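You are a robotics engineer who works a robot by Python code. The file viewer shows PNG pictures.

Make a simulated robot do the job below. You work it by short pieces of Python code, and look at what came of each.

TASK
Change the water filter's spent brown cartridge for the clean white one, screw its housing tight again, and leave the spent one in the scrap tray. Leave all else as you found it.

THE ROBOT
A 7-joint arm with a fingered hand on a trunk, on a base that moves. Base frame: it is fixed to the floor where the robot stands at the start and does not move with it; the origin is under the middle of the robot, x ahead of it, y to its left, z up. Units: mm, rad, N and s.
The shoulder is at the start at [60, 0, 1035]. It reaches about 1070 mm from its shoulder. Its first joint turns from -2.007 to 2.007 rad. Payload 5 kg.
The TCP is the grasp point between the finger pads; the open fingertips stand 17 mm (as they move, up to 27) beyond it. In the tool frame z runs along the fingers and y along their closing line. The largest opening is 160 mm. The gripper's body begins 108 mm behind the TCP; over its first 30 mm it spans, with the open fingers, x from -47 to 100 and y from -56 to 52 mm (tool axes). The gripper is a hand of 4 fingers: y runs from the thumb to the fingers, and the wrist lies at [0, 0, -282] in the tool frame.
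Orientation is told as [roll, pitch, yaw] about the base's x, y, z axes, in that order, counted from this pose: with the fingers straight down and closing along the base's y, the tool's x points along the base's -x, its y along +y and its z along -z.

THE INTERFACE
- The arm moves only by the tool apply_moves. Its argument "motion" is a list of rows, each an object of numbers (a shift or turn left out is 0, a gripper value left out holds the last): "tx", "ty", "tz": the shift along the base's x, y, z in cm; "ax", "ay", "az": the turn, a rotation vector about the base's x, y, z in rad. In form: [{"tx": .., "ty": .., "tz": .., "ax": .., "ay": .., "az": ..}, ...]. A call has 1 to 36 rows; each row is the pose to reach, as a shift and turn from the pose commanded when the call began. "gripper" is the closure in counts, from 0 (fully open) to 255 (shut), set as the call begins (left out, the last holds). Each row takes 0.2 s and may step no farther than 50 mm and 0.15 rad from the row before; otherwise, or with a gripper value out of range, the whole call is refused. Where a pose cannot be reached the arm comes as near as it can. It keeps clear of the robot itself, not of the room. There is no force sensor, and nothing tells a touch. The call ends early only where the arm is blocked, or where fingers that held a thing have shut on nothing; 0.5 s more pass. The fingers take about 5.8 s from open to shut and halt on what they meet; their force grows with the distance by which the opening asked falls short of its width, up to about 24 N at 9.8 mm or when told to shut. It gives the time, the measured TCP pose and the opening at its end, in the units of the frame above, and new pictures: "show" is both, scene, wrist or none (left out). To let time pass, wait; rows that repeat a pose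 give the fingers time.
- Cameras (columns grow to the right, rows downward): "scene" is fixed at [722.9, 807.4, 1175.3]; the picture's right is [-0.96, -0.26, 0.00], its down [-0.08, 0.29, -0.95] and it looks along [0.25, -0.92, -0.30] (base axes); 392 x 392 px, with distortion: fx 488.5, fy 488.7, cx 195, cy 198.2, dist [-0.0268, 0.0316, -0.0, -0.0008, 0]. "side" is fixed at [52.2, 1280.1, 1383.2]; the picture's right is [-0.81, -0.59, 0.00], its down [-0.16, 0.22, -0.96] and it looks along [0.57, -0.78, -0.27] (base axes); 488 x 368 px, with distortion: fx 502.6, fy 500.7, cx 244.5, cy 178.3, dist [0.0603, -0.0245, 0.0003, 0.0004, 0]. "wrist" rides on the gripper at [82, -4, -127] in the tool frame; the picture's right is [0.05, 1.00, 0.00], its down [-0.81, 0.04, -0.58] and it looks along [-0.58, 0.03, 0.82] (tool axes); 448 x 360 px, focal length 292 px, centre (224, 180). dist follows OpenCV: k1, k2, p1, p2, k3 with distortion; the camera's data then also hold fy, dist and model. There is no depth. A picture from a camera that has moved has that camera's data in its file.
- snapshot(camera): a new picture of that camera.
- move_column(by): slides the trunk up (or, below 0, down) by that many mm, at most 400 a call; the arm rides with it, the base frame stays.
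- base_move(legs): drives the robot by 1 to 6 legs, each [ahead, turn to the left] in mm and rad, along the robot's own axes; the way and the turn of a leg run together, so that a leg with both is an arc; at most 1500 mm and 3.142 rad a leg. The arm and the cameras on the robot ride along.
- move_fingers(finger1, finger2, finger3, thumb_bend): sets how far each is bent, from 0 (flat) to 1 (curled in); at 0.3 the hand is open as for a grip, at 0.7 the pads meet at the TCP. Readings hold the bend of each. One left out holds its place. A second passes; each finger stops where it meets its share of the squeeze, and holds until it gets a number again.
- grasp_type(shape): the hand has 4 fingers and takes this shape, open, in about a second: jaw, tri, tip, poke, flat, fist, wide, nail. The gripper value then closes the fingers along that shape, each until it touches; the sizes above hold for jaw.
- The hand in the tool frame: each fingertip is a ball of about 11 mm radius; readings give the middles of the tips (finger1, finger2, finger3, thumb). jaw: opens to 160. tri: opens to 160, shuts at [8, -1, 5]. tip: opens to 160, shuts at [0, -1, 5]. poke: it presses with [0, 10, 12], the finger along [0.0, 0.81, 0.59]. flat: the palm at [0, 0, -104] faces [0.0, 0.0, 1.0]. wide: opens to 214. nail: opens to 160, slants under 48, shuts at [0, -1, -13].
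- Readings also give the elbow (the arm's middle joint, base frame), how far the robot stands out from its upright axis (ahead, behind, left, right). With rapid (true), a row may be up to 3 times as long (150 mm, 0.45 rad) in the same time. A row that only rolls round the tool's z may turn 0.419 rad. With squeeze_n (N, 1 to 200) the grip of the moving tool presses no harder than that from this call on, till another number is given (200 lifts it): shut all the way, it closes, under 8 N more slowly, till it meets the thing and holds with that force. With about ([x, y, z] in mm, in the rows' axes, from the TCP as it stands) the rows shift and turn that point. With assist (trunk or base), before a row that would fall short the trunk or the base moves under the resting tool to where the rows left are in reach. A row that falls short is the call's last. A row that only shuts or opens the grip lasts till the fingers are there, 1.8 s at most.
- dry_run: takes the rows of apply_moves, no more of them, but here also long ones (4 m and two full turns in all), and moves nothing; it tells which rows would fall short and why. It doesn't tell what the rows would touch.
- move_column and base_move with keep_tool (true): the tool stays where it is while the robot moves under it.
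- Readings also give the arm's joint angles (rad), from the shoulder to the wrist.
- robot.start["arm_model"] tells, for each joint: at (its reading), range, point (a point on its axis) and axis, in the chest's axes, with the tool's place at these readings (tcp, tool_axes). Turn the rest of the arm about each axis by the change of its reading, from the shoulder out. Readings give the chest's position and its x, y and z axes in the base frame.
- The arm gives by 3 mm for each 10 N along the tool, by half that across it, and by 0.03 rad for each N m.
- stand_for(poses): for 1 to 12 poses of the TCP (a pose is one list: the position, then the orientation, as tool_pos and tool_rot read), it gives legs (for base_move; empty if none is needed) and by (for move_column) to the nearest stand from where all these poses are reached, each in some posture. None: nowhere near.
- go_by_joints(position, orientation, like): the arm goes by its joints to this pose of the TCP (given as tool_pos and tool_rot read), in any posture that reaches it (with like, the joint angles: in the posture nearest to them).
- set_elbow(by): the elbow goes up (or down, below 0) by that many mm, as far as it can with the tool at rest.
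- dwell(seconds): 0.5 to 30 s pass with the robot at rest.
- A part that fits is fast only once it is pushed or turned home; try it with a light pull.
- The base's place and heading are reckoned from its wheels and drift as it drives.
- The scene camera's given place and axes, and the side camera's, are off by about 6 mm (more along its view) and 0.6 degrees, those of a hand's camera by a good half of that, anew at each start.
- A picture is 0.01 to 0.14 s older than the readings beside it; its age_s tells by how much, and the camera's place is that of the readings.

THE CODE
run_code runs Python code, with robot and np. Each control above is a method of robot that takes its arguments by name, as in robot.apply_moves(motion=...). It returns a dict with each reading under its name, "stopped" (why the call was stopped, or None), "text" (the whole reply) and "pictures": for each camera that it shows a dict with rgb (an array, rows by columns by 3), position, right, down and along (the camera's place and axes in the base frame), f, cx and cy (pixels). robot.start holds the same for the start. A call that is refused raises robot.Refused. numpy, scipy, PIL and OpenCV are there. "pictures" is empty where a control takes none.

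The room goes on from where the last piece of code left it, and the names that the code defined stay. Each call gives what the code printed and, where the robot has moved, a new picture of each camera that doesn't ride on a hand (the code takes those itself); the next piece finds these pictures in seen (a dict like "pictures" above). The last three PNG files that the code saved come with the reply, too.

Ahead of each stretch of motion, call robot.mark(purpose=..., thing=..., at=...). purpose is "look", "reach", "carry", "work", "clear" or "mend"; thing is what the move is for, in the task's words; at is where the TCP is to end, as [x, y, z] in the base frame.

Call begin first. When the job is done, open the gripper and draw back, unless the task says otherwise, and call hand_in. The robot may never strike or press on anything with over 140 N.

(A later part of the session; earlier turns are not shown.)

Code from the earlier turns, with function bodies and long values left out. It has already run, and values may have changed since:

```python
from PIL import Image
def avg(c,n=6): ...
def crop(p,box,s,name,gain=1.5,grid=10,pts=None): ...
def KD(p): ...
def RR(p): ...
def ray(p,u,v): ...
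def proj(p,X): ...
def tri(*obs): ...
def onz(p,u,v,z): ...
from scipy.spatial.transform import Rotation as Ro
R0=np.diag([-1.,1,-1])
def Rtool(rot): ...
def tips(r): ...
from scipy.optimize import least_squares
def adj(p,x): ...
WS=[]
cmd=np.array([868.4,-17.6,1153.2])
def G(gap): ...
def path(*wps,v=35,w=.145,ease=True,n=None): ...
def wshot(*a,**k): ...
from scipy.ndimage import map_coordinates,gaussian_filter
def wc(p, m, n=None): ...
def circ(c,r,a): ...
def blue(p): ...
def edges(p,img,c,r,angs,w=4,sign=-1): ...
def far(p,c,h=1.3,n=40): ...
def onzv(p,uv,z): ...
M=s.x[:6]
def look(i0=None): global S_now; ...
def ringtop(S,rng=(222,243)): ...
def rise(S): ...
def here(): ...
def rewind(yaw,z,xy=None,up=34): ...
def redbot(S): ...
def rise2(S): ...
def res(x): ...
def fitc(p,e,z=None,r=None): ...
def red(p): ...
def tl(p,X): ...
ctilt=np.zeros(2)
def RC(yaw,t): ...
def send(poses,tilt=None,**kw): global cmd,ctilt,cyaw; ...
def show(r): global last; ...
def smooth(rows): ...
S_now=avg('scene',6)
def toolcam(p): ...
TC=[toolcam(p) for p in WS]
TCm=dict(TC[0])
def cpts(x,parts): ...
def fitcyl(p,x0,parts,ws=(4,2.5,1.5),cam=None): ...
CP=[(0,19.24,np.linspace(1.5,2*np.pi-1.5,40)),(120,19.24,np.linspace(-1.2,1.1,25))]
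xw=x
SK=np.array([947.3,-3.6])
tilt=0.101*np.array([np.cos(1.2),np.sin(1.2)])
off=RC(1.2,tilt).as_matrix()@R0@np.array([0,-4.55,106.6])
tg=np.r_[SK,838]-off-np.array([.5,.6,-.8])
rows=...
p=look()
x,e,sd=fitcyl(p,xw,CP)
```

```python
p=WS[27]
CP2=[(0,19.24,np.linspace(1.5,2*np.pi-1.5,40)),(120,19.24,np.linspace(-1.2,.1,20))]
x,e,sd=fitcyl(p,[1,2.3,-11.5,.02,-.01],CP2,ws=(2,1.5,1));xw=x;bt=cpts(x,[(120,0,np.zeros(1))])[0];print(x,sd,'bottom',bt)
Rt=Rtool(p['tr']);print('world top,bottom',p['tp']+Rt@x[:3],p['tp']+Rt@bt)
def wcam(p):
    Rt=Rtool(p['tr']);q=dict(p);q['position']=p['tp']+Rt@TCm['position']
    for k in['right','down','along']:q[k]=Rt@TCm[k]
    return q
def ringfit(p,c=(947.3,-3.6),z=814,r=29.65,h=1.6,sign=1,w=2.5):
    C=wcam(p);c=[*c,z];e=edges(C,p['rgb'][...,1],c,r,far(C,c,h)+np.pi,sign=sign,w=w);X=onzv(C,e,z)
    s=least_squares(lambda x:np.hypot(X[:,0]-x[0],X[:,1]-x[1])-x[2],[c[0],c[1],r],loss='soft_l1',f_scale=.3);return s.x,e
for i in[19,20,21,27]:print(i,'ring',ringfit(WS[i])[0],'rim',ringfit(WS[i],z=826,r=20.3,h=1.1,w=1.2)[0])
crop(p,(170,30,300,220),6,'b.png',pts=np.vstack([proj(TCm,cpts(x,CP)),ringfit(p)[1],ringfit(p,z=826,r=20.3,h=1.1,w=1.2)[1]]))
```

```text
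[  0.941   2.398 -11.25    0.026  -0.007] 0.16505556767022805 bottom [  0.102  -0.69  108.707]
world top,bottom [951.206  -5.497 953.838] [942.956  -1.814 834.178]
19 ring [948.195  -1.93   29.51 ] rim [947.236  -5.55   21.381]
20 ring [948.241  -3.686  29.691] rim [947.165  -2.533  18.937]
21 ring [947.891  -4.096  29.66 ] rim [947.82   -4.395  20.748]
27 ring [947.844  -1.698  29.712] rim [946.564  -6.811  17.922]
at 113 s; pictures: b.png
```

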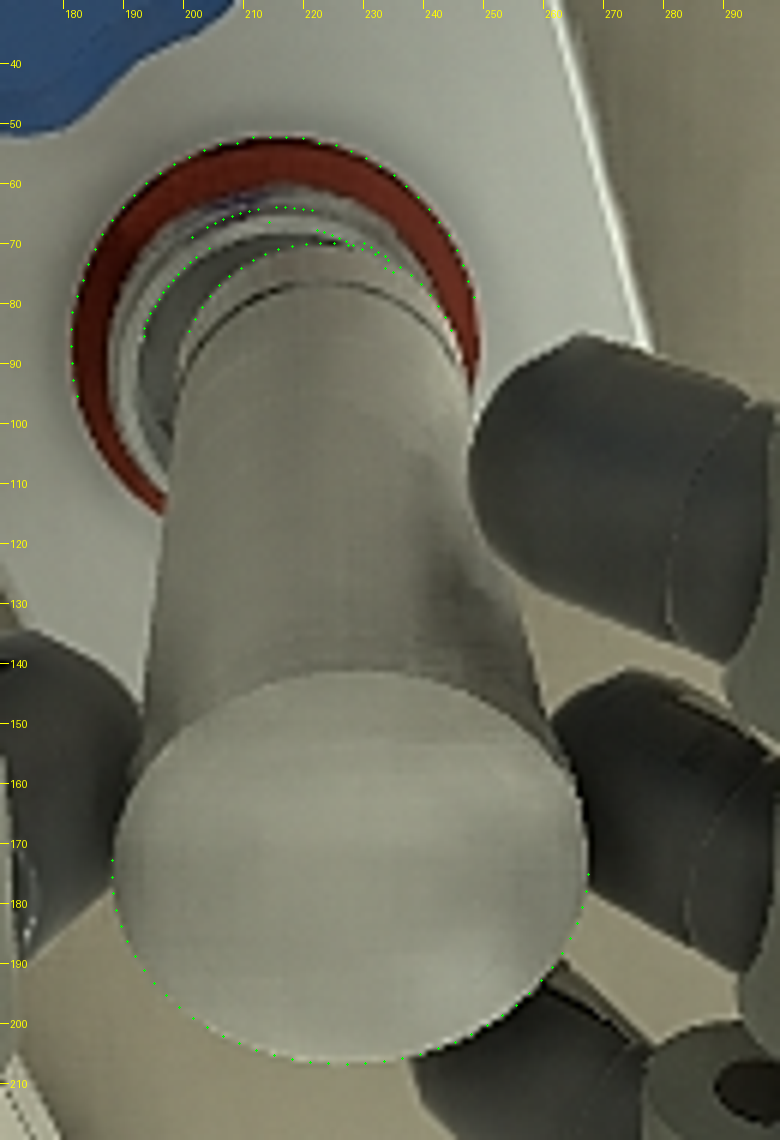

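```python
t2=0.026*np.array([np.cos(1.2),np.sin(1.2)])
d=RC(1.2,ctilt).as_matrix()@R0@bt-RC(1.2,t2).as_matrix()@R0@bt+np.array([4.8,-.3,-3]);print(d)
h=here();r=send([h+np.r_[d*f,0] for f in[.35,.7,1]],tilt=t2)
p=look()
def report(p):
    global xw,bt
    x,e,sd=fitcyl(p,xw,CP2,ws=(1.5,1,1));xw=x;bt=cpts(x,[(120,0,np.zeros(1))])[0];print(x,sd,'bottom',bt)
    Rt=Rtool(p['tr']);print('world top,bottom',p['tp']+Rt@x[:3],p['tp']+Rt@bt,'ring',ringfit(p)[0])
    crop(p,(170,30,300,220),6,'b.png',pts=proj(TCm,cpts(x,CP)));crop(p['S'],(160,160,220,260),10,'a.png')
report(p)
```

```text
[-2.785  2.649 -2.534]
{'stopped': None, 'time': 113.8, 'tool_pos': [950.5, -1.9, 942.4], 'tool_rot': [0.027, 0.003, 1.201], 'finger_gap': 28.5, 'fingertips': [[30.3, 21.4, 5.0], [-0.2, 28.9, 7.5], [-29.8, 20.6, 5.1], [-0.2, -26.8, 4.4]], 'joint angles': [0.981, 0.77, 0.677, 1.679, -0.866, 1.089, -2.801]}
cmd [949.814  -3.806 942.781] 1.2 err [ 0.686  1.906 -0.381] 0.001
wrist idx 28
[  0.92    2.42  -11.173   0.029  -0.011] 0.10772065586730381 bottom [ -0.428  -1.045 108.769]
world top,bottom [948.206  -1.961 953.637] [948.773  -1.121 833.642] ring [948.31   -1.467  29.709]
at 114 s; pictures: scene, side, w.png, b.png, a.png
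```

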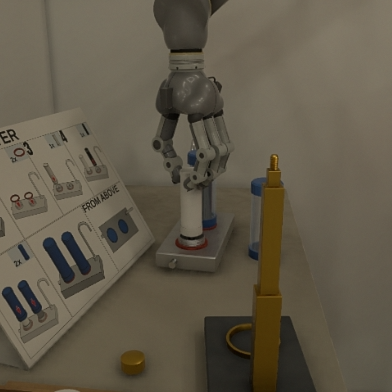

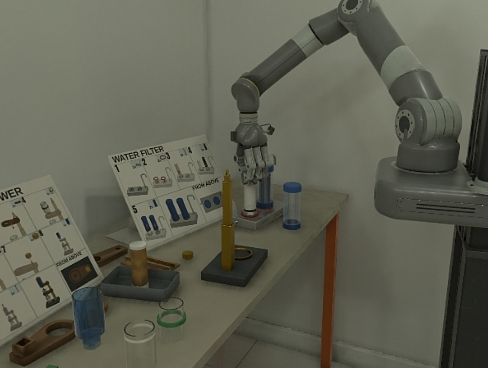

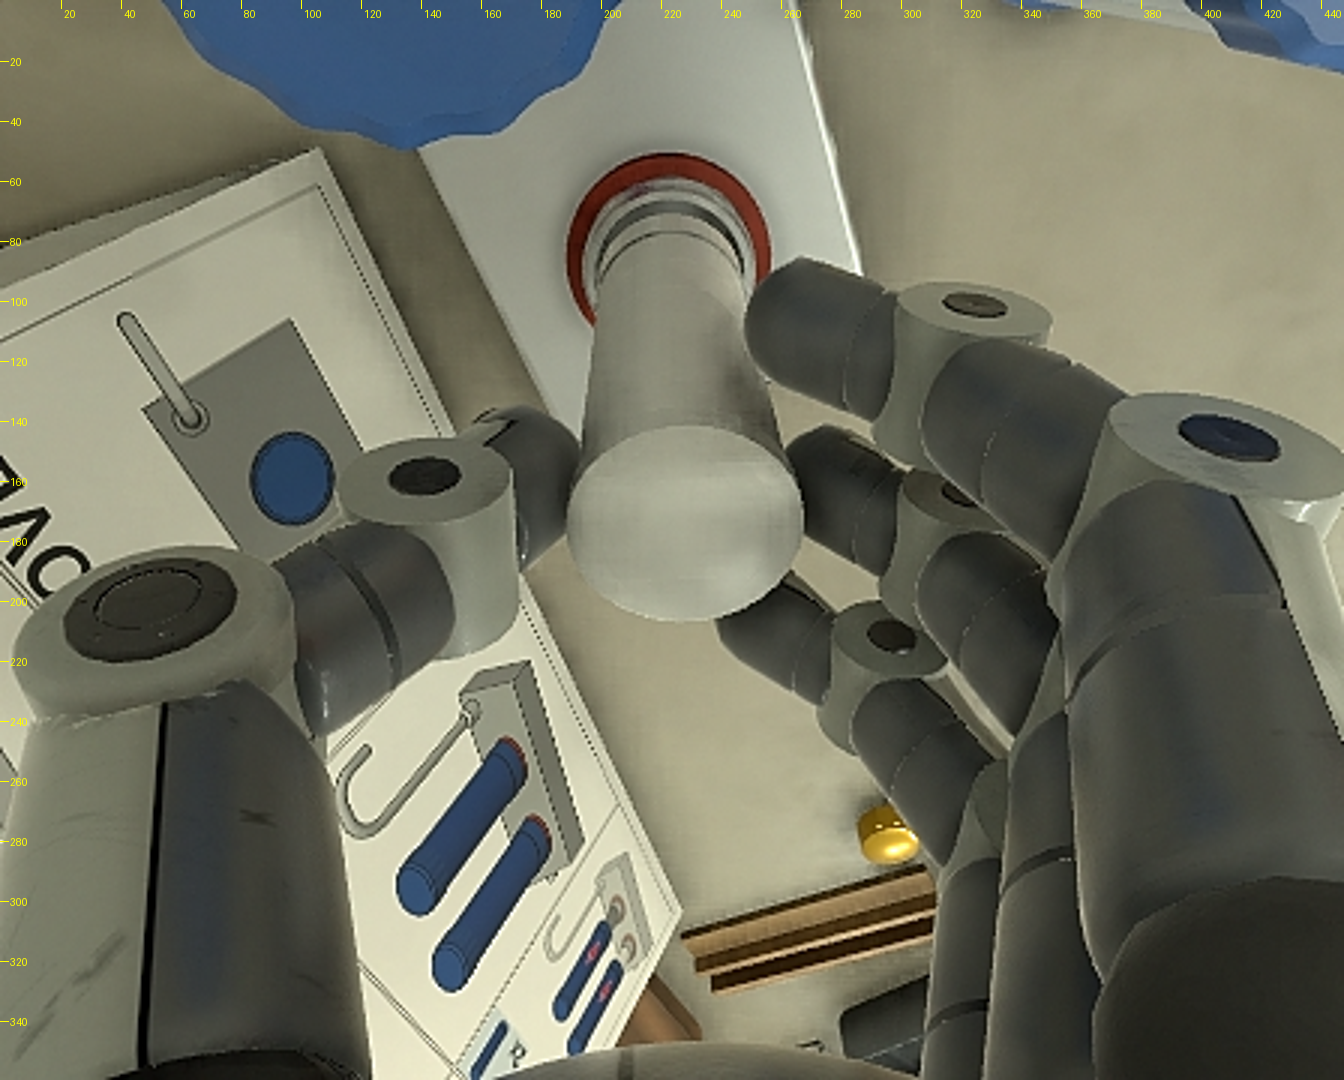

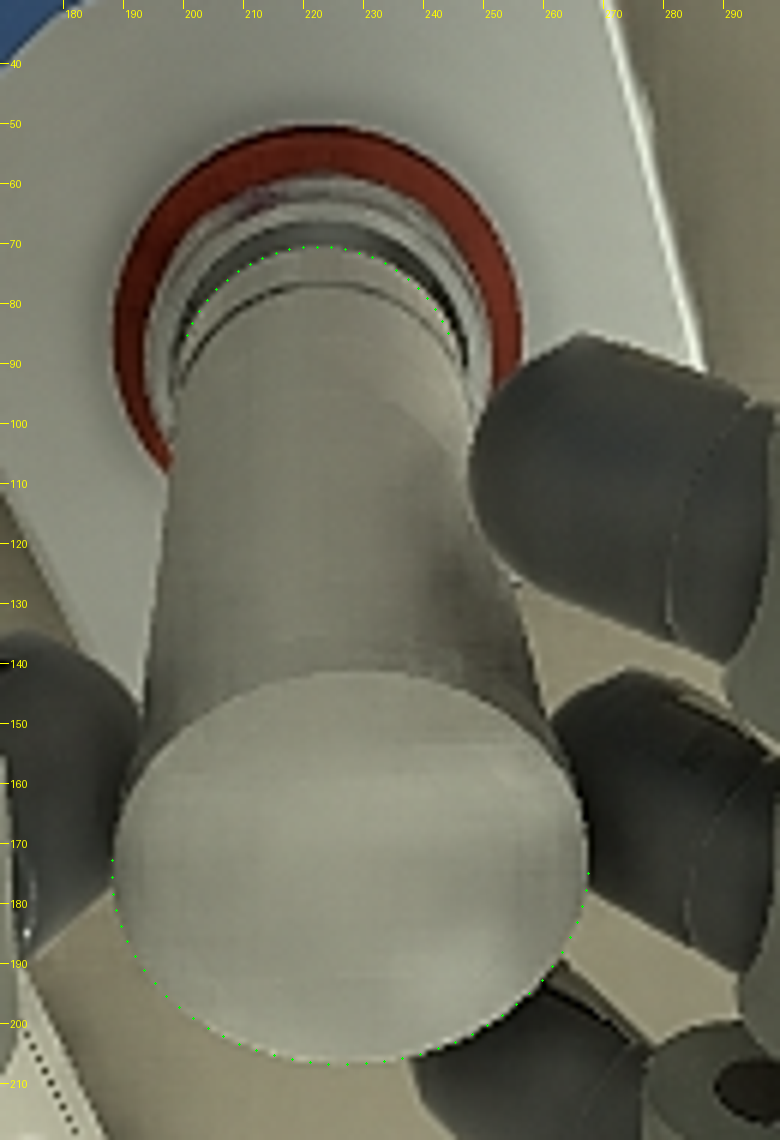

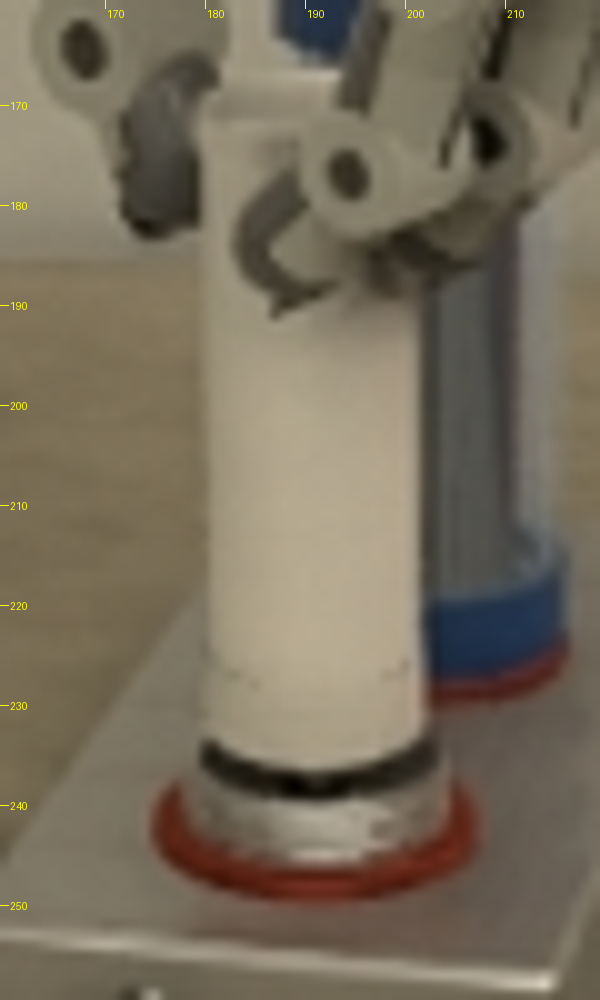

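```python
robot.mark(purpose='work',thing='press the white cartridge home',at=[950,-3,921])
xy=cmd[:2]+[-.2,-.3]
r=send([np.r_[xy,z,1.2] for z in[939,935,931,927,924,921.5,920]])
p=look();report(p)
```

```text
{'stopped': None, 'time': 115.7, 'tool_pos': [950.4, -3.3, 924.3], 'tool_rot': [0.025, 0.004, 1.203], 'finger_gap': 28.7, 'fingertips': [[30.0, 19.2, 4.9], [-0.2, 28.9, 7.5], [-30.4, 19.7, 5.6], [0.0, -26.4, 3.8]], 'joint angles': [0.972, 0.799, 0.661, 1.681, -0.874, 1.052, -2.779]}
cmd [949.614  -4.106 920.   ] 1.2 err [0.786 0.806 4.3  ] 0.003
wrist idx 29
[  0.119   2.834 -11.921   0.015   0.004] 0.14403590176551367 bottom [  0.587   1.065 108.065]
world top,bottom [948.009  -2.454 936.288] [946.52   -2.897 816.299] ring [947.961  -2.253  29.6  ]
at 116 s; pictures: scene, side, w.png, b.png, a.png
```

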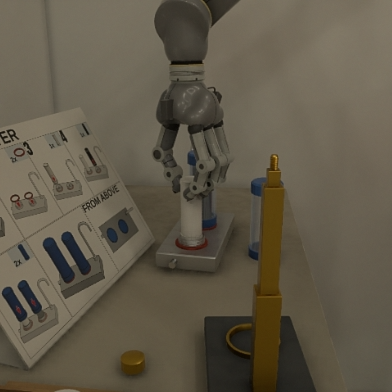

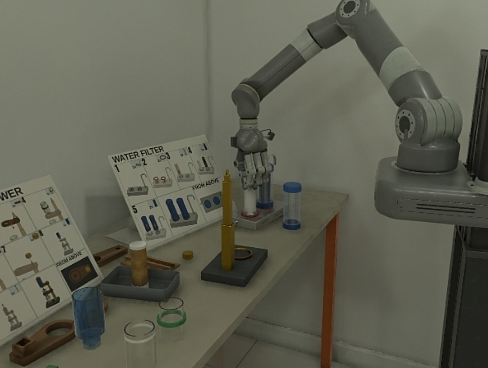

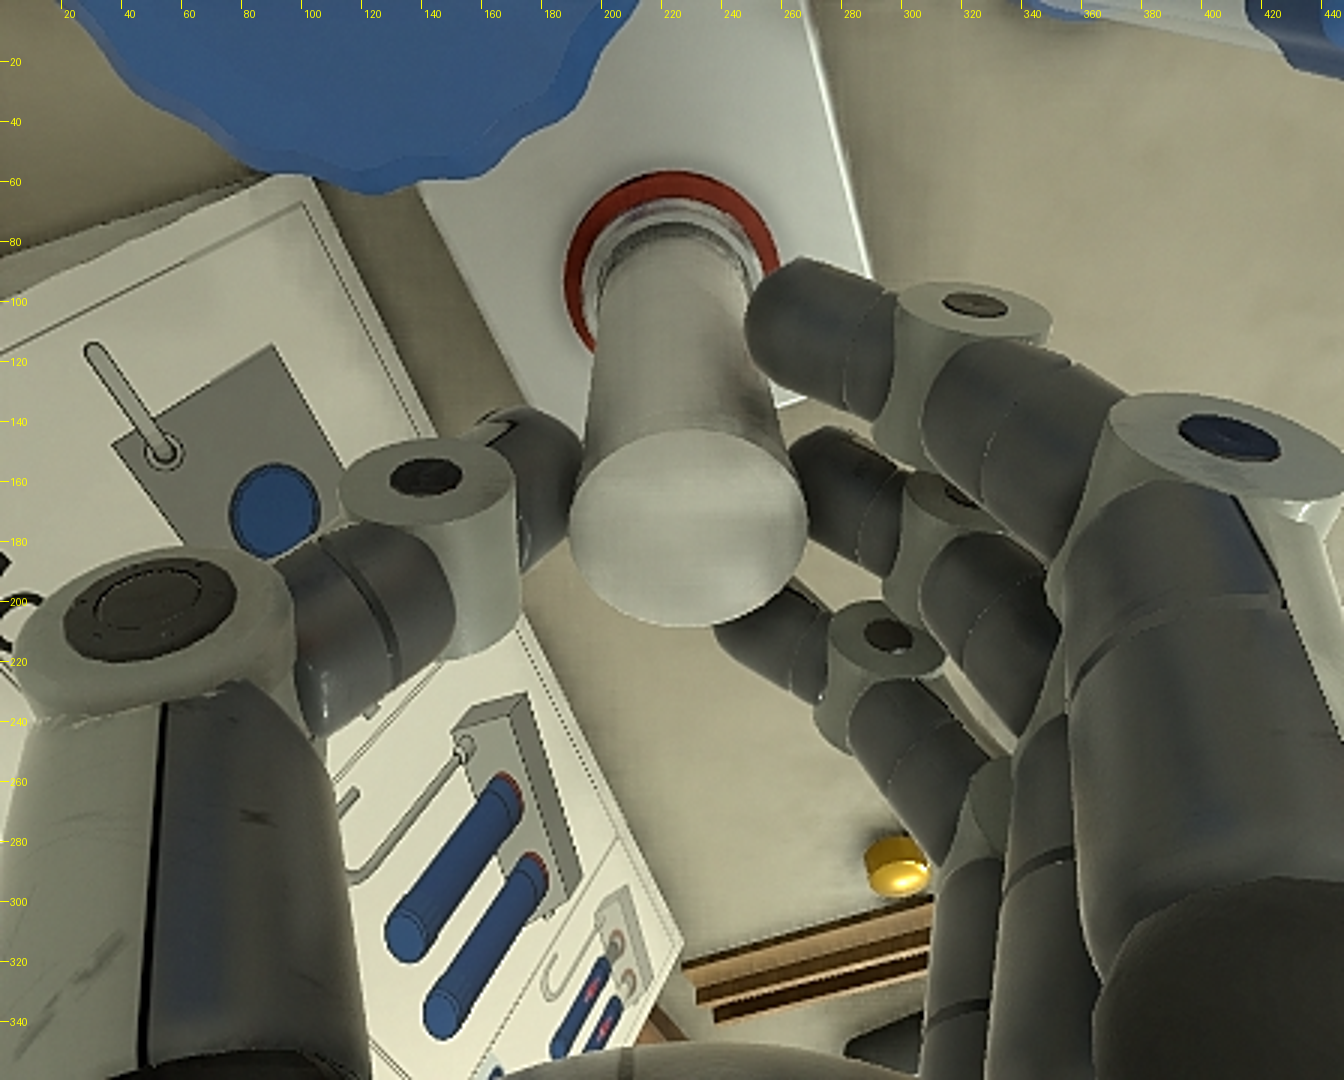

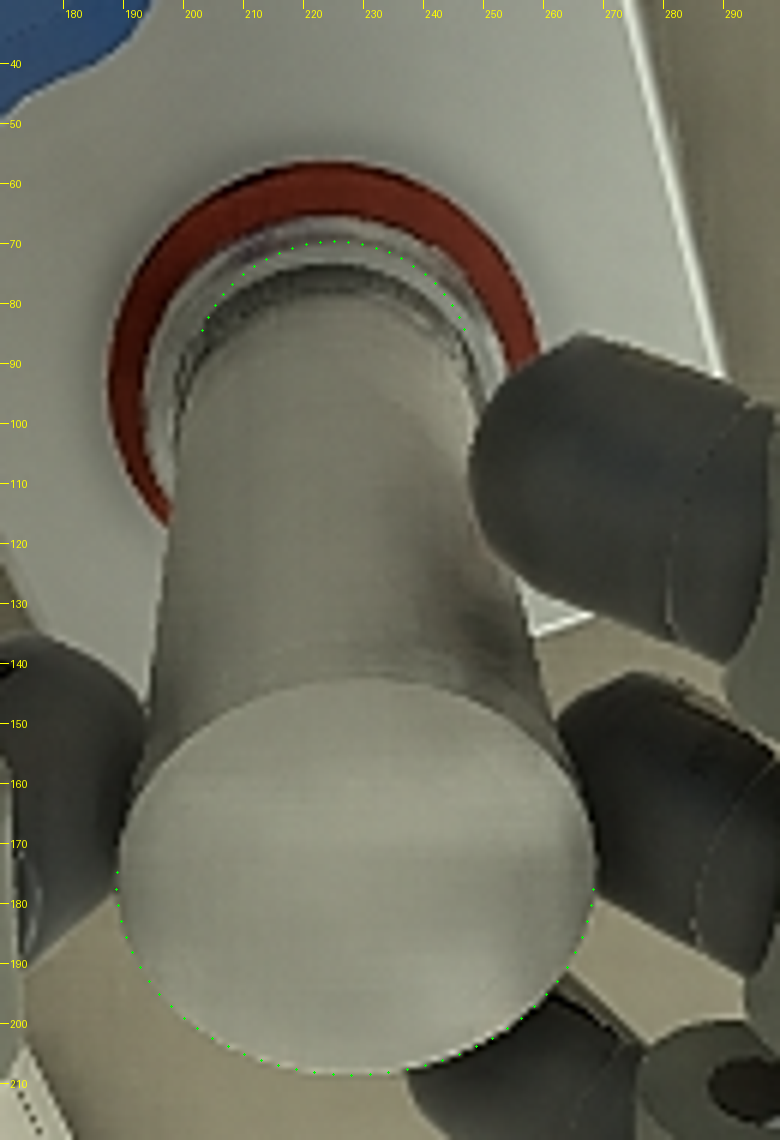

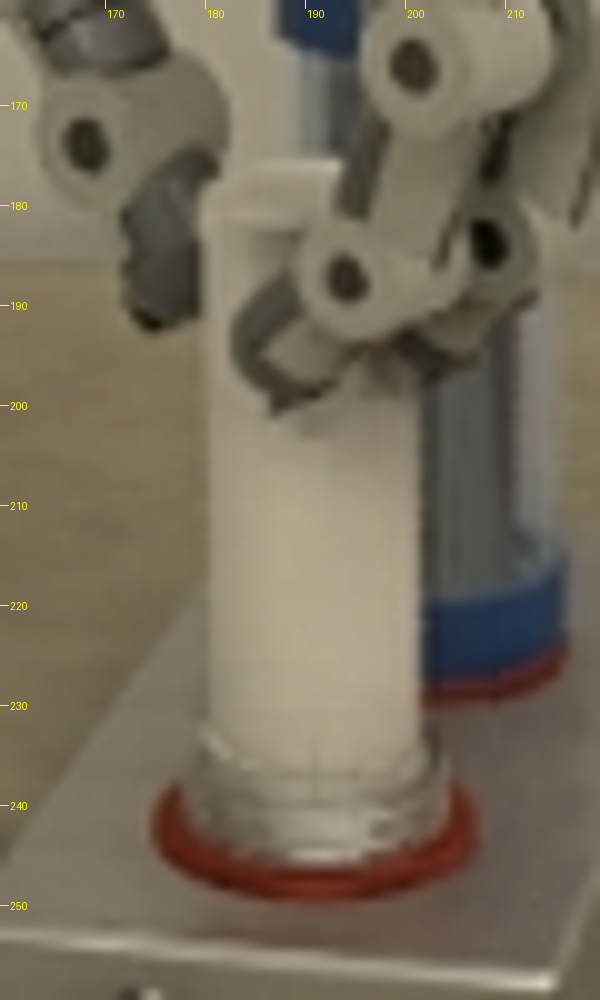

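```python
xy=cmd[:2].copy();dv=np.array([.93,-.36])
r=send([np.r_[xy+dv*a,z,1.2] for a,z in[(.7,919.5),(1.5,918.5),(1.8,917),(1.8,915.5),(1.8,914)]],gripper=G(20))
p=look();report(p)
```

```text
{'stopped': None, 'time': 117.2, 'tool_pos': [950.7, -3.6, 918.6], 'tool_rot': [0.028, 0.004, 1.202], 'finger_gap': 26.2, 'fingertips': [[30.0, 15.5, 4.0], [0.3, 32.0, 7.2], [-30.2, 15.0, 3.5], [-0.1, -22.9, 3.1]], 'joint angles': [0.967, 0.812, 0.656, 1.674, -0.878, 1.049, -2.777]}
cmd [951.288  -4.754 914.   ] 1.2 err [-0.588  1.154  4.6  ] 0.002
wrist idx 30
[  1.808   3.48  -14.277   0.027  -0.004] 0.5513813045371163 bottom [  1.281   0.292 105.679]
world top,bottom [947.197  -4.123 932.976] [947.054  -4.017 812.977] ring [946.804  -1.957  29.801]
at 117 s; pictures: scene, side, w.png, b.png, a.png
```

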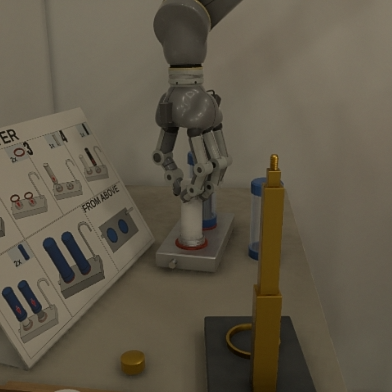

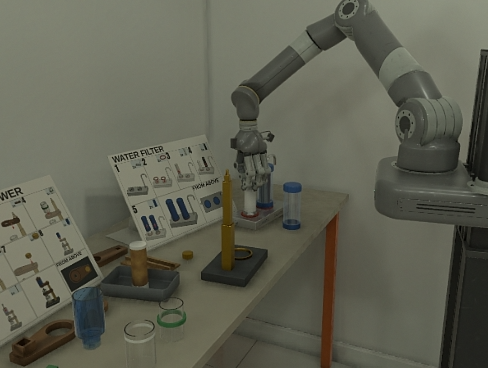

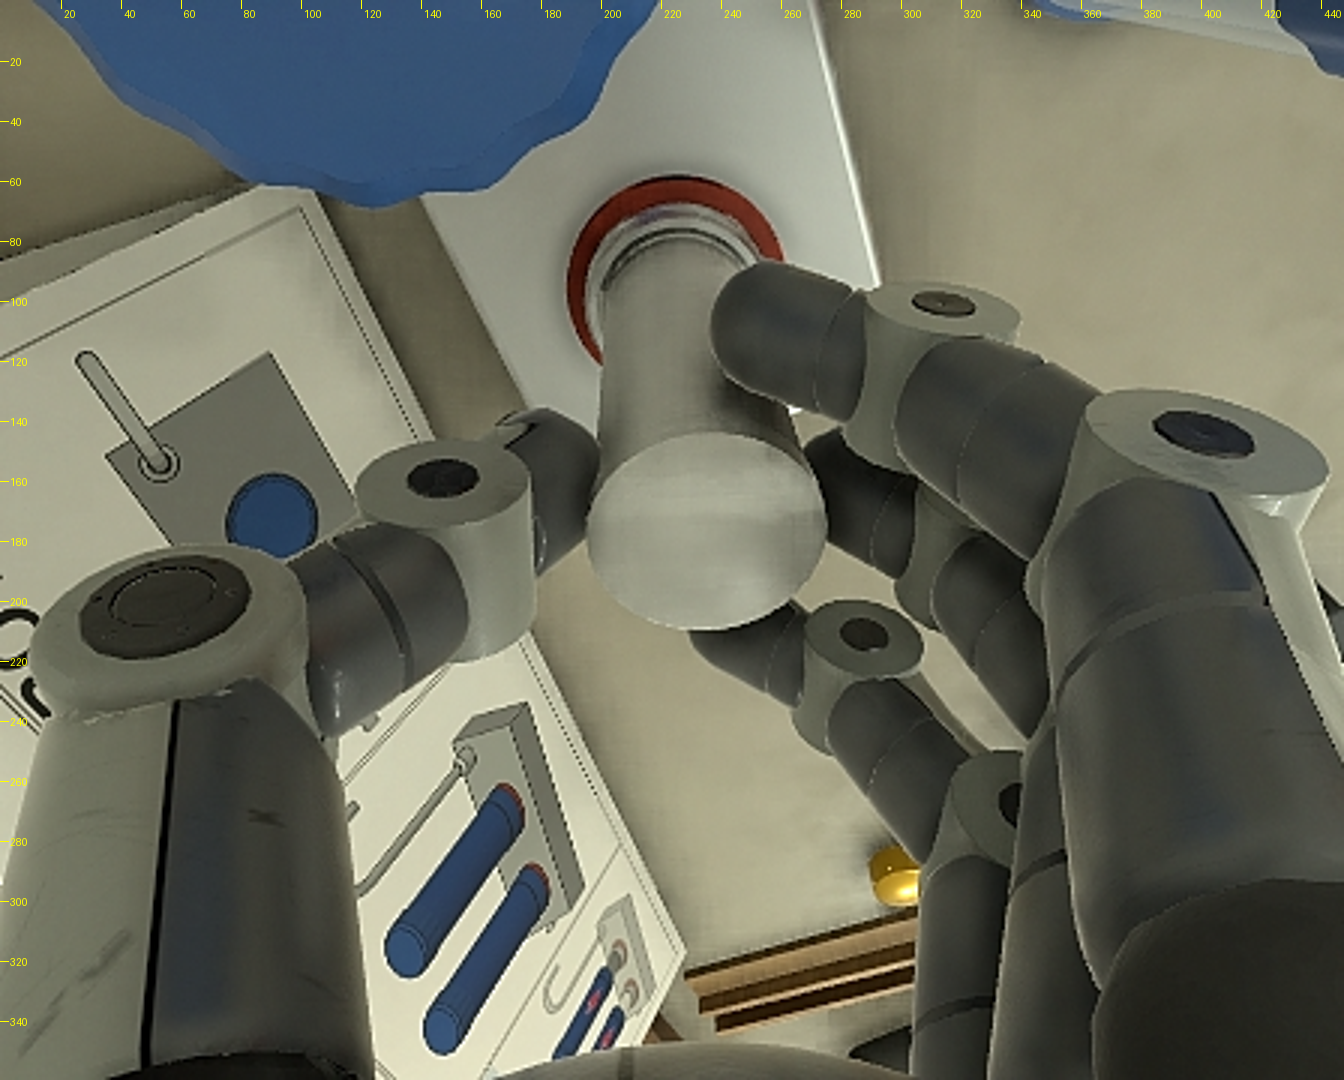

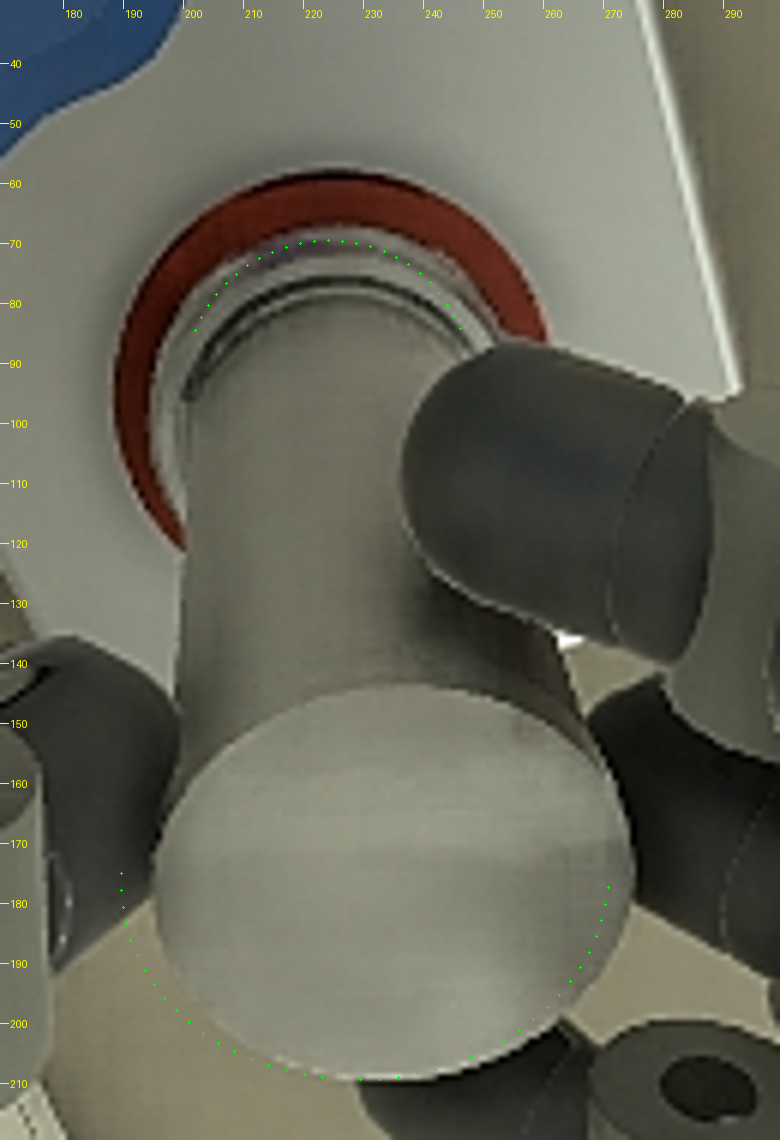

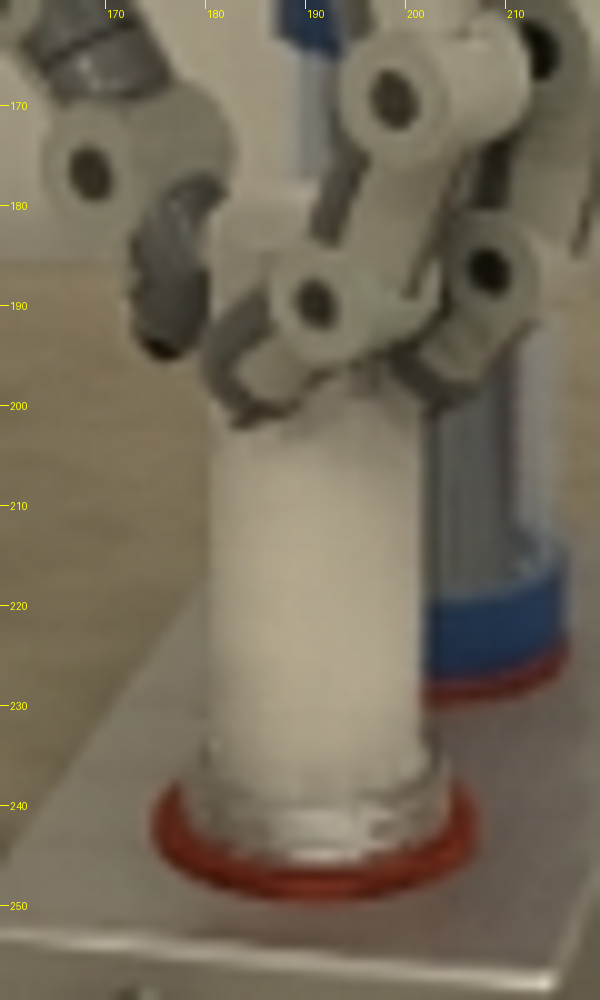

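```python
robot.mark(purpose='work',thing='light pull on the white cartridge',at=[951,-4,920])
xy=cmd[:2]+dv*.6
r=send([np.r_[xy,z,1.2] for z in[917,919.8,921.5]])
p=look()
def ctop(S,cols=(187,190)):
    b=blue(S)[:,cols[0]:cols[1]].mean(1);ys=np.arange(172,181,.02);v=map_coordinates(b,[ys],order=3);return ys[np.argmin(np.gradient(v))]
print([round(ctop(WS[i]['S']),2) for i in[16,19,29,30,31]])
for i in[29,30,31]:
    q=WS[i];C=wcam(q);c=q['tp']+Rtool(q['tr'])@[0.3,5.5 if i>29 else 2.8,-12];e=edges(C,q['rgb'][...,1],c,19.24,far(C,c,1.5),w=1.5,sign=0);x,sd=fitc(q,e,r=19.24);print(i,x,sd)
crop(p['S'],(160,160,220,260),10,'a.png')
```

```text
{'stopped': None, 'time': 118.1, 'tool_pos': [951.9, -5.2, 919.3], 'tool_rot': [0.032, 0.003, 1.201], 'finger_gap': 26.2, 'fingertips': [[30.7, 16.4, 4.9], [0.0, 31.1, 6.8], [-30.4, 15.7, 4.8], [0.7, -25.5, 4.0]], 'joint angles': [0.969, 0.81, 0.656, 1.67, -0.874, 1.058, -2.786]}
cmd [951.846  -4.97  921.5  ] 1.2 err [ 0.054 -0.23  -2.2  ] 0.001
wrist idx 31
[np.float64(179.5), np.float64(179.3), np.float64(176.66), np.float64(178.92), np.float64(179.44)]
29 [947.5   -3.2  934.89] 0.21
30 [946.23  -3.52 930.02] 0.32
31 [946.32  -4.68 931.04] 0.15
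at 118 s; pictures: scene, side, w.png, a.png
```

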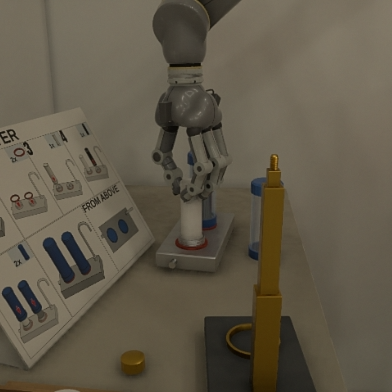

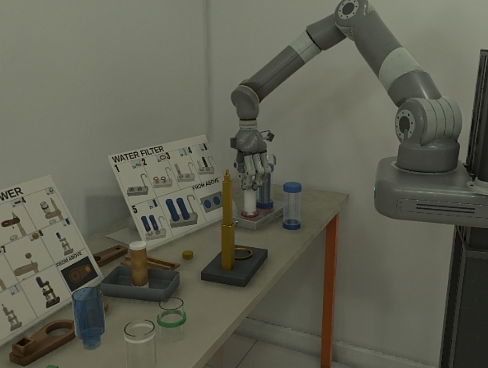

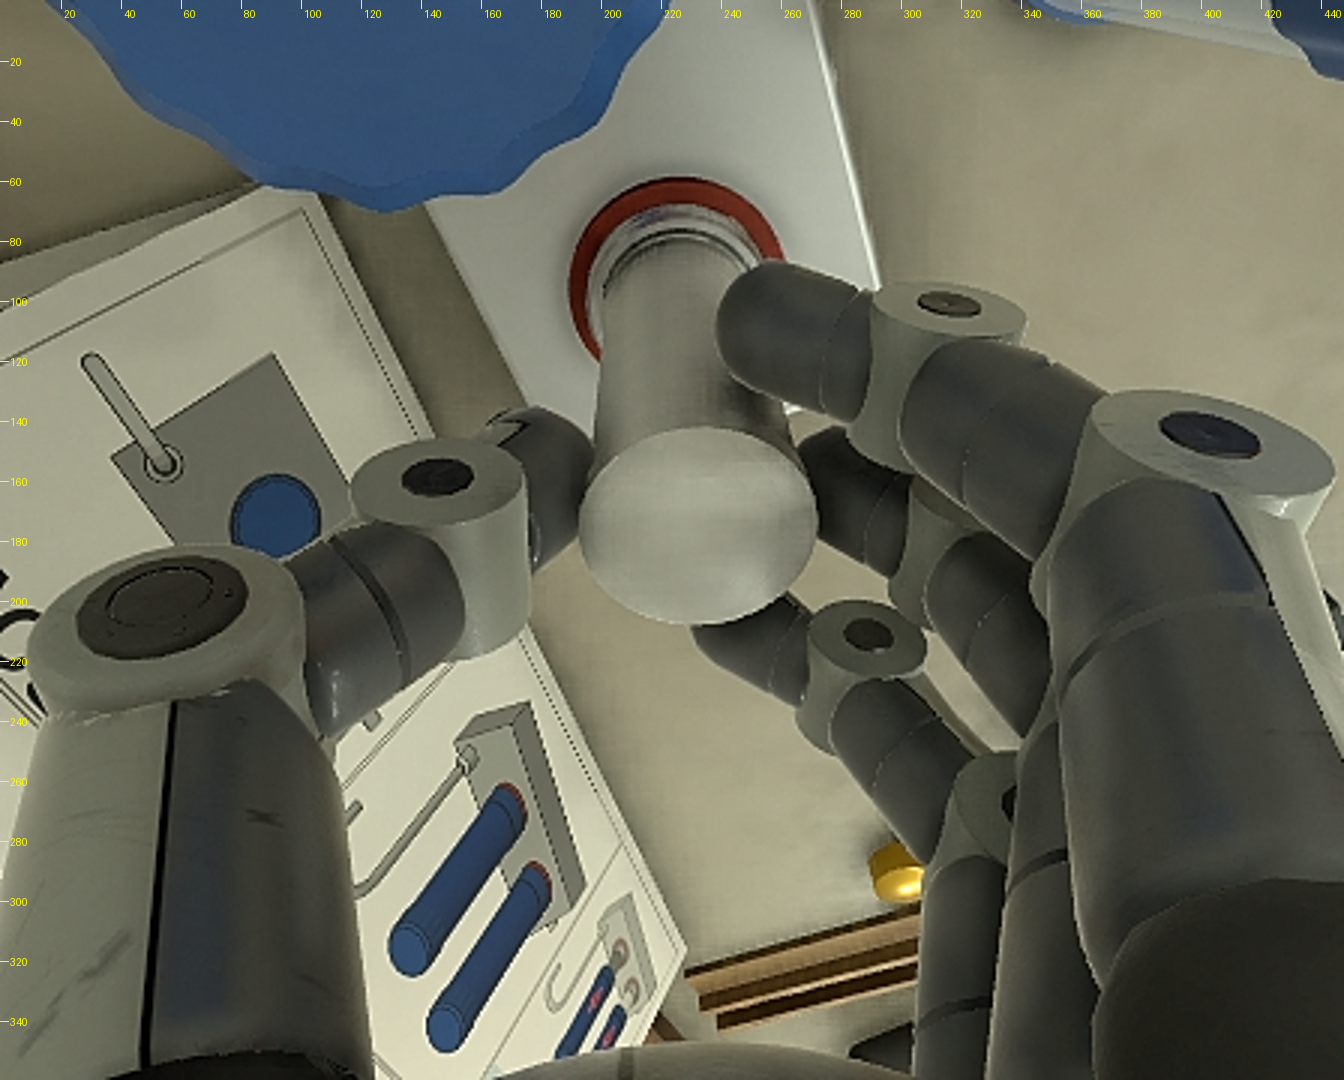

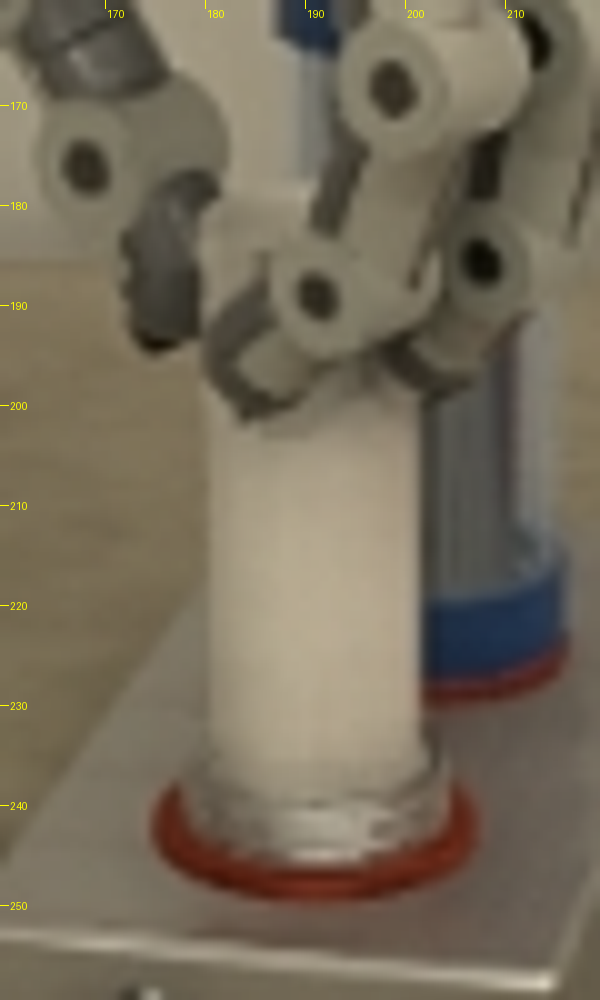

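```python
robot.mark(purpose='clear',thing='clean white cartridge',at=[951,-5,975])
r=send([here()],gripper=G(62))
p=look();crop(p['S'],(160,160,220,260),10,'b.png')
assert r['finger_gap']>55
robot.mark(purpose='reach',thing='housing',at=[822,-55,919])
rows=smooth(path([951.8,-5,975,1.2],[925,-10,992,1.2],[845,-45,990,1.16],[822,-55.8,962,1.15],v=24))
assert 'every row' in send(rows,tilt=[0,0],dry=True)
r=send(rows,tilt=[0,0],gripper=G(78))
p=look()
c=[821.5,-55,926];e=edges(wc(p,M),blue(p),c,28.3,far(p,c,1.5));x,sd=fitc(p,e,z=926,r=28.4);print(x,sd,tl(p,[*x[:2],926]),fitc(p,e,z=926))
ims=[]
for S in[WS[16]['S'],avg('scene',8)]:
    crop(S,(168,165,218,255),10,'a.png',gain=1.5);ims.append(np.array(Image.open('a.png')))
Image.fromarray(np.hstack(ims)).save('a.png')
```

```text
{'stopped': None, 'time': 119.6, 'tool_pos': [952.0, -5.5, 919.4], 'tool_rot': [0.027, 0.004, 1.203], 'finger_gap': 61.5, 'fingertips': [[29.9, 41.5, 5.8], [0.3, 42.0, 7.0], [-29.9, 40.7, 7.2], [-0.4, -42.8, 3.8]], 'joint angles': [0.969, 0.808, 0.656, 1.672, -0.876, 1.052, -2.78]}
cmd [951.846  -4.97  921.5  ] 1.2 err [ 0.154 -0.53  -2.1  ] 0.003
wrist idx 32
every row is in reach
fingertips at the last pose, as now bent (base frame): [[772.0, -66.0, 955.0], [784.0, -38.0, 954.0], [797.0, -11.0, 954.0], [861.0, -73.0, 957.0]]
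{'stopped': None, 'time': 122.0, 'tool_pos': [821.9, -56.4, 961.6], 'tool_rot': [0.002, -0.006, 1.153], 'finger_gap': 76.4, 'fingertips': [[30.3, 48.8, 6.2], [-0.1, 49.1, 6.6], [-30.4, 49.3, 6.8], [0.4, -51.0, 3.7]], 'joint angles': [1.297, 0.504, 0.757, 2.086, -0.731, 0.862, -2.826]}
cmd [822.  -55.8 962. ] 1.15 err [-0.1 -0.6 -0.4] 0.003
wrist idx 33
[819.03 -58.37  20.  ] 0.38 [ 3.18  1.75 35.59] (array([819.15, -58.02,  28.09]), np.float64(0.37))
at 122 s; pictures: scene, side, b.png, w.png, a.png
```

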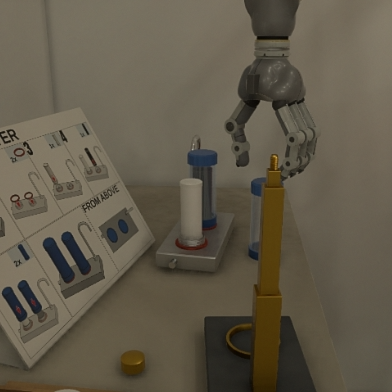

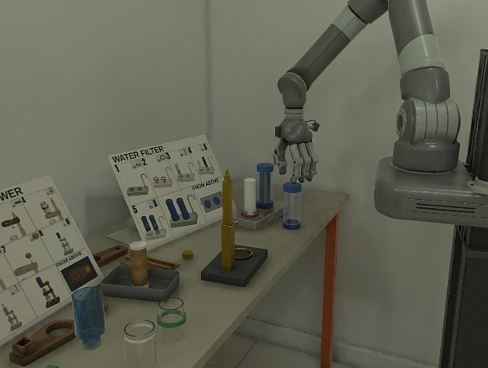

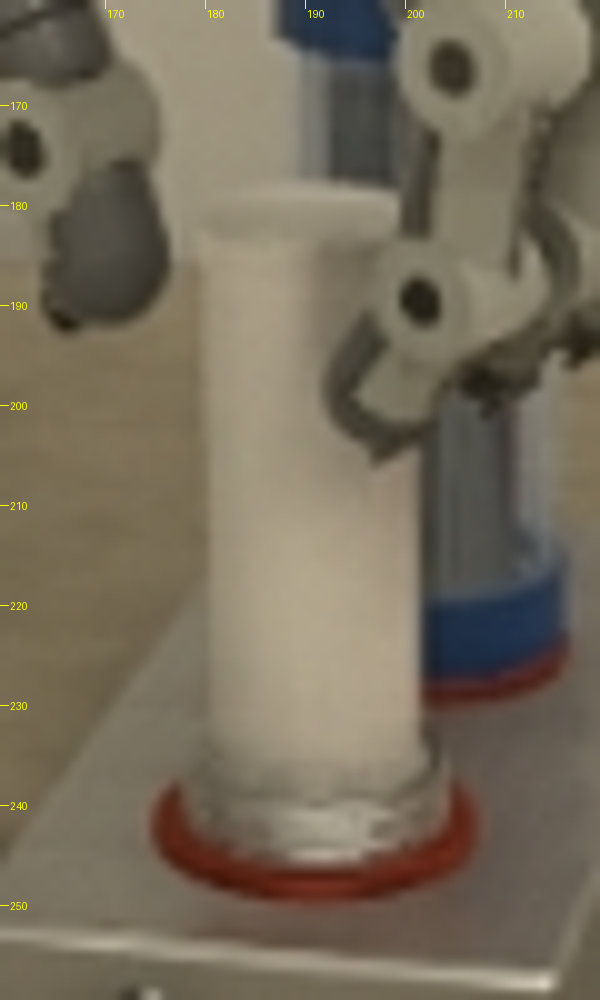

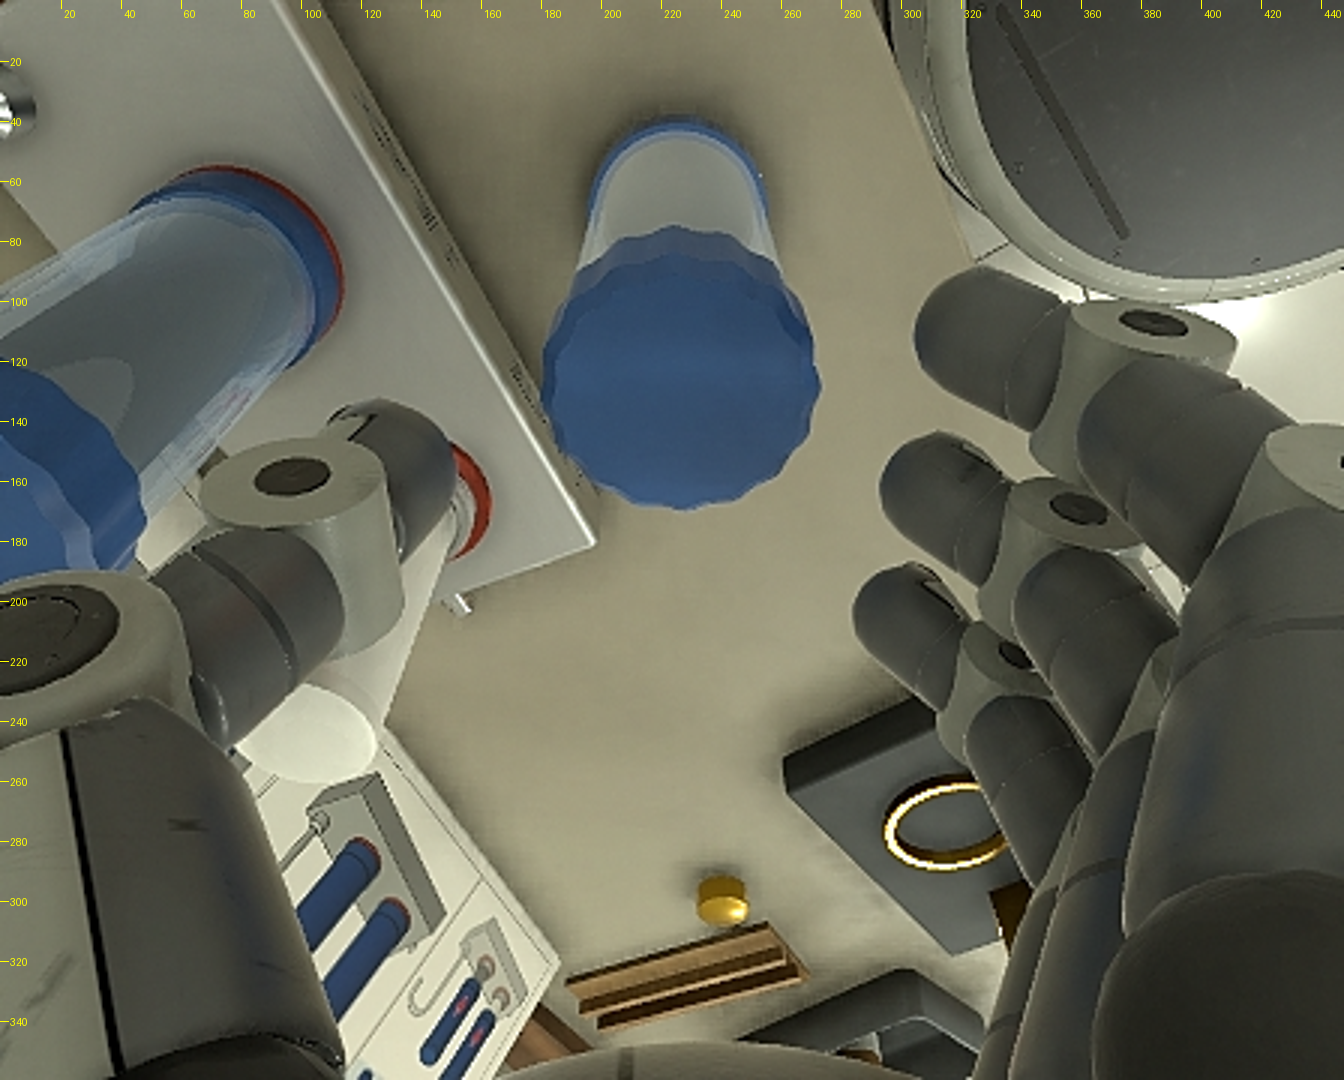

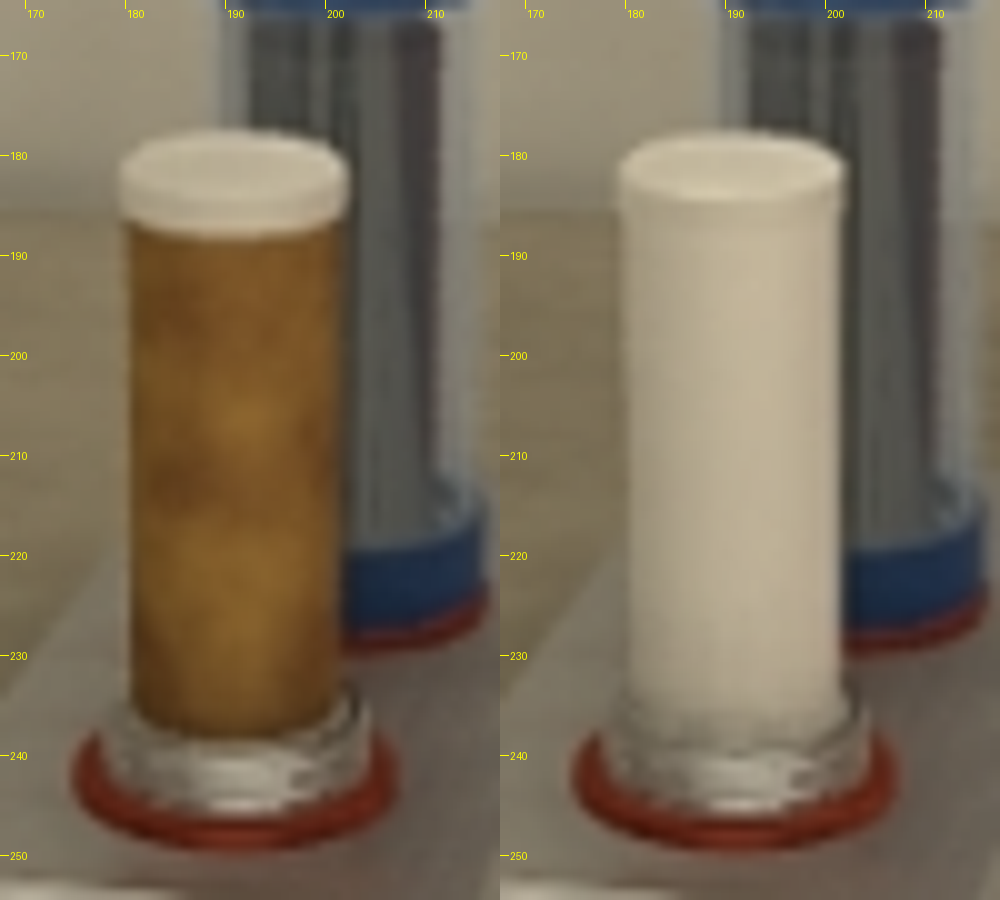

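```python
r=send([np.r_[x_,-55.5,z,1.15] for x_,z in[(821,953),(819.8,938),(819.4,925),(819.4,918)]])
r=send([here()],gripper=255)
p=look()
HPARTS=[(0,28.2,np.linspace(1.9,2*np.pi-1.9,40)),(145,28.7,np.linspace(-1.3,1.2,30))]
for i in[3,6,7,8,9,17,18,34]:
    x,e,sd=fitcyl(WS[i],[1,1.5 if i==18 else -.5,-7 if i>15 else -4.5,0,0],HPARTS,ws=(3,2,1.5));b=cpts(x,[(145,0,np.zeros(1))])[0];print(i,WS[i]['tr'],x,round(sd,2),b)
crop(p,(150,30,300,230),6,'b.png',pts=proj(TCm,cpts(x,HPARTS)));xh=x
```

```text
{'stopped': None, 'time': 123.2, 'tool_pos': [820.8, -53.6, 918.0], 'tool_rot': [0.004, -0.006, 1.153], 'finger_gap': 76.4, 'fingertips': [[30.3, 48.8, 6.2], [-0.1, 49.1, 6.6], [-30.4, 49.3, 6.8], [0.4, -51.0, 3.7]], 'joint angles': [1.23, 0.583, 0.682, 2.101, -0.794, 0.764, -2.721]}
cmd [819.4 -55.5 918. ] 1.15 err [1.4 1.9 0. ] 0.003
{'stopped': None, 'time': 125.9, 'tool_pos': [820.9, -53.6, 918.0], 'tool_rot': [0.002, -0.004, 1.155], 'finger_gap': 43.9, 'fingertips': [[30.3, 23.7, 6.2], [0.5, 35.8, 6.0], [-30.4, 15.9, 6.2], [0.2, -40.7, 2.6]], 'joint angles': [1.23, 0.583, 0.682, 2.101, -0.794, 0.763, -2.721]}
cmd [819.4 -55.5 918. ] 1.15 err [1.5 1.9 0. ] 0.005
wrist idx 34
3 [ 0.005 -0.003  1.18 ] [ 2.923 -0.662 -7.951  0.002 -0.018] 0.24 [  0.365  -0.98  137.026]
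6 [ 0.008 -0.001  1.303] [ 1.781  0.047 -6.131  0.009 -0.01 ] 0.19 [  0.31   -1.288 138.856]
7 [ 0.003 -0.002  1.182] [ 0.64   0.424 -5.724  0.001 -0.001] 0.24 [  0.466   0.351 139.276]
8 [ 0.004 -0.001 -1.795] [ 1.684 -0.504 -5.509  0.004 -0.001] 0.29 [  1.592  -1.138 139.489]
9 [ 0.002 -0.004  1.298] [ 5.93  -0.67  -9.603 -0.001 -0.023] 0.25 [  2.609  -0.527 135.359]
17 [-0.001 -0.002 -2.705] [-1.178 -1.043 -6.539  0.007  0.002] 0.38 [ -0.884  -2.083 138.457]
18 [-0.001 -0.002 -2.705] [ 4.094  2.411 -9.165  0.    -0.028] 0.39 [ -0.016   2.36  135.776]
34 [ 0.002 -0.004  1.155] [ 5.223 -0.969 -7.414 -0.001 -0.051] 0.44 [ -2.151  -0.816 137.398]
at 126 s; pictures: scene, side, w.png, a.png, b.png
```

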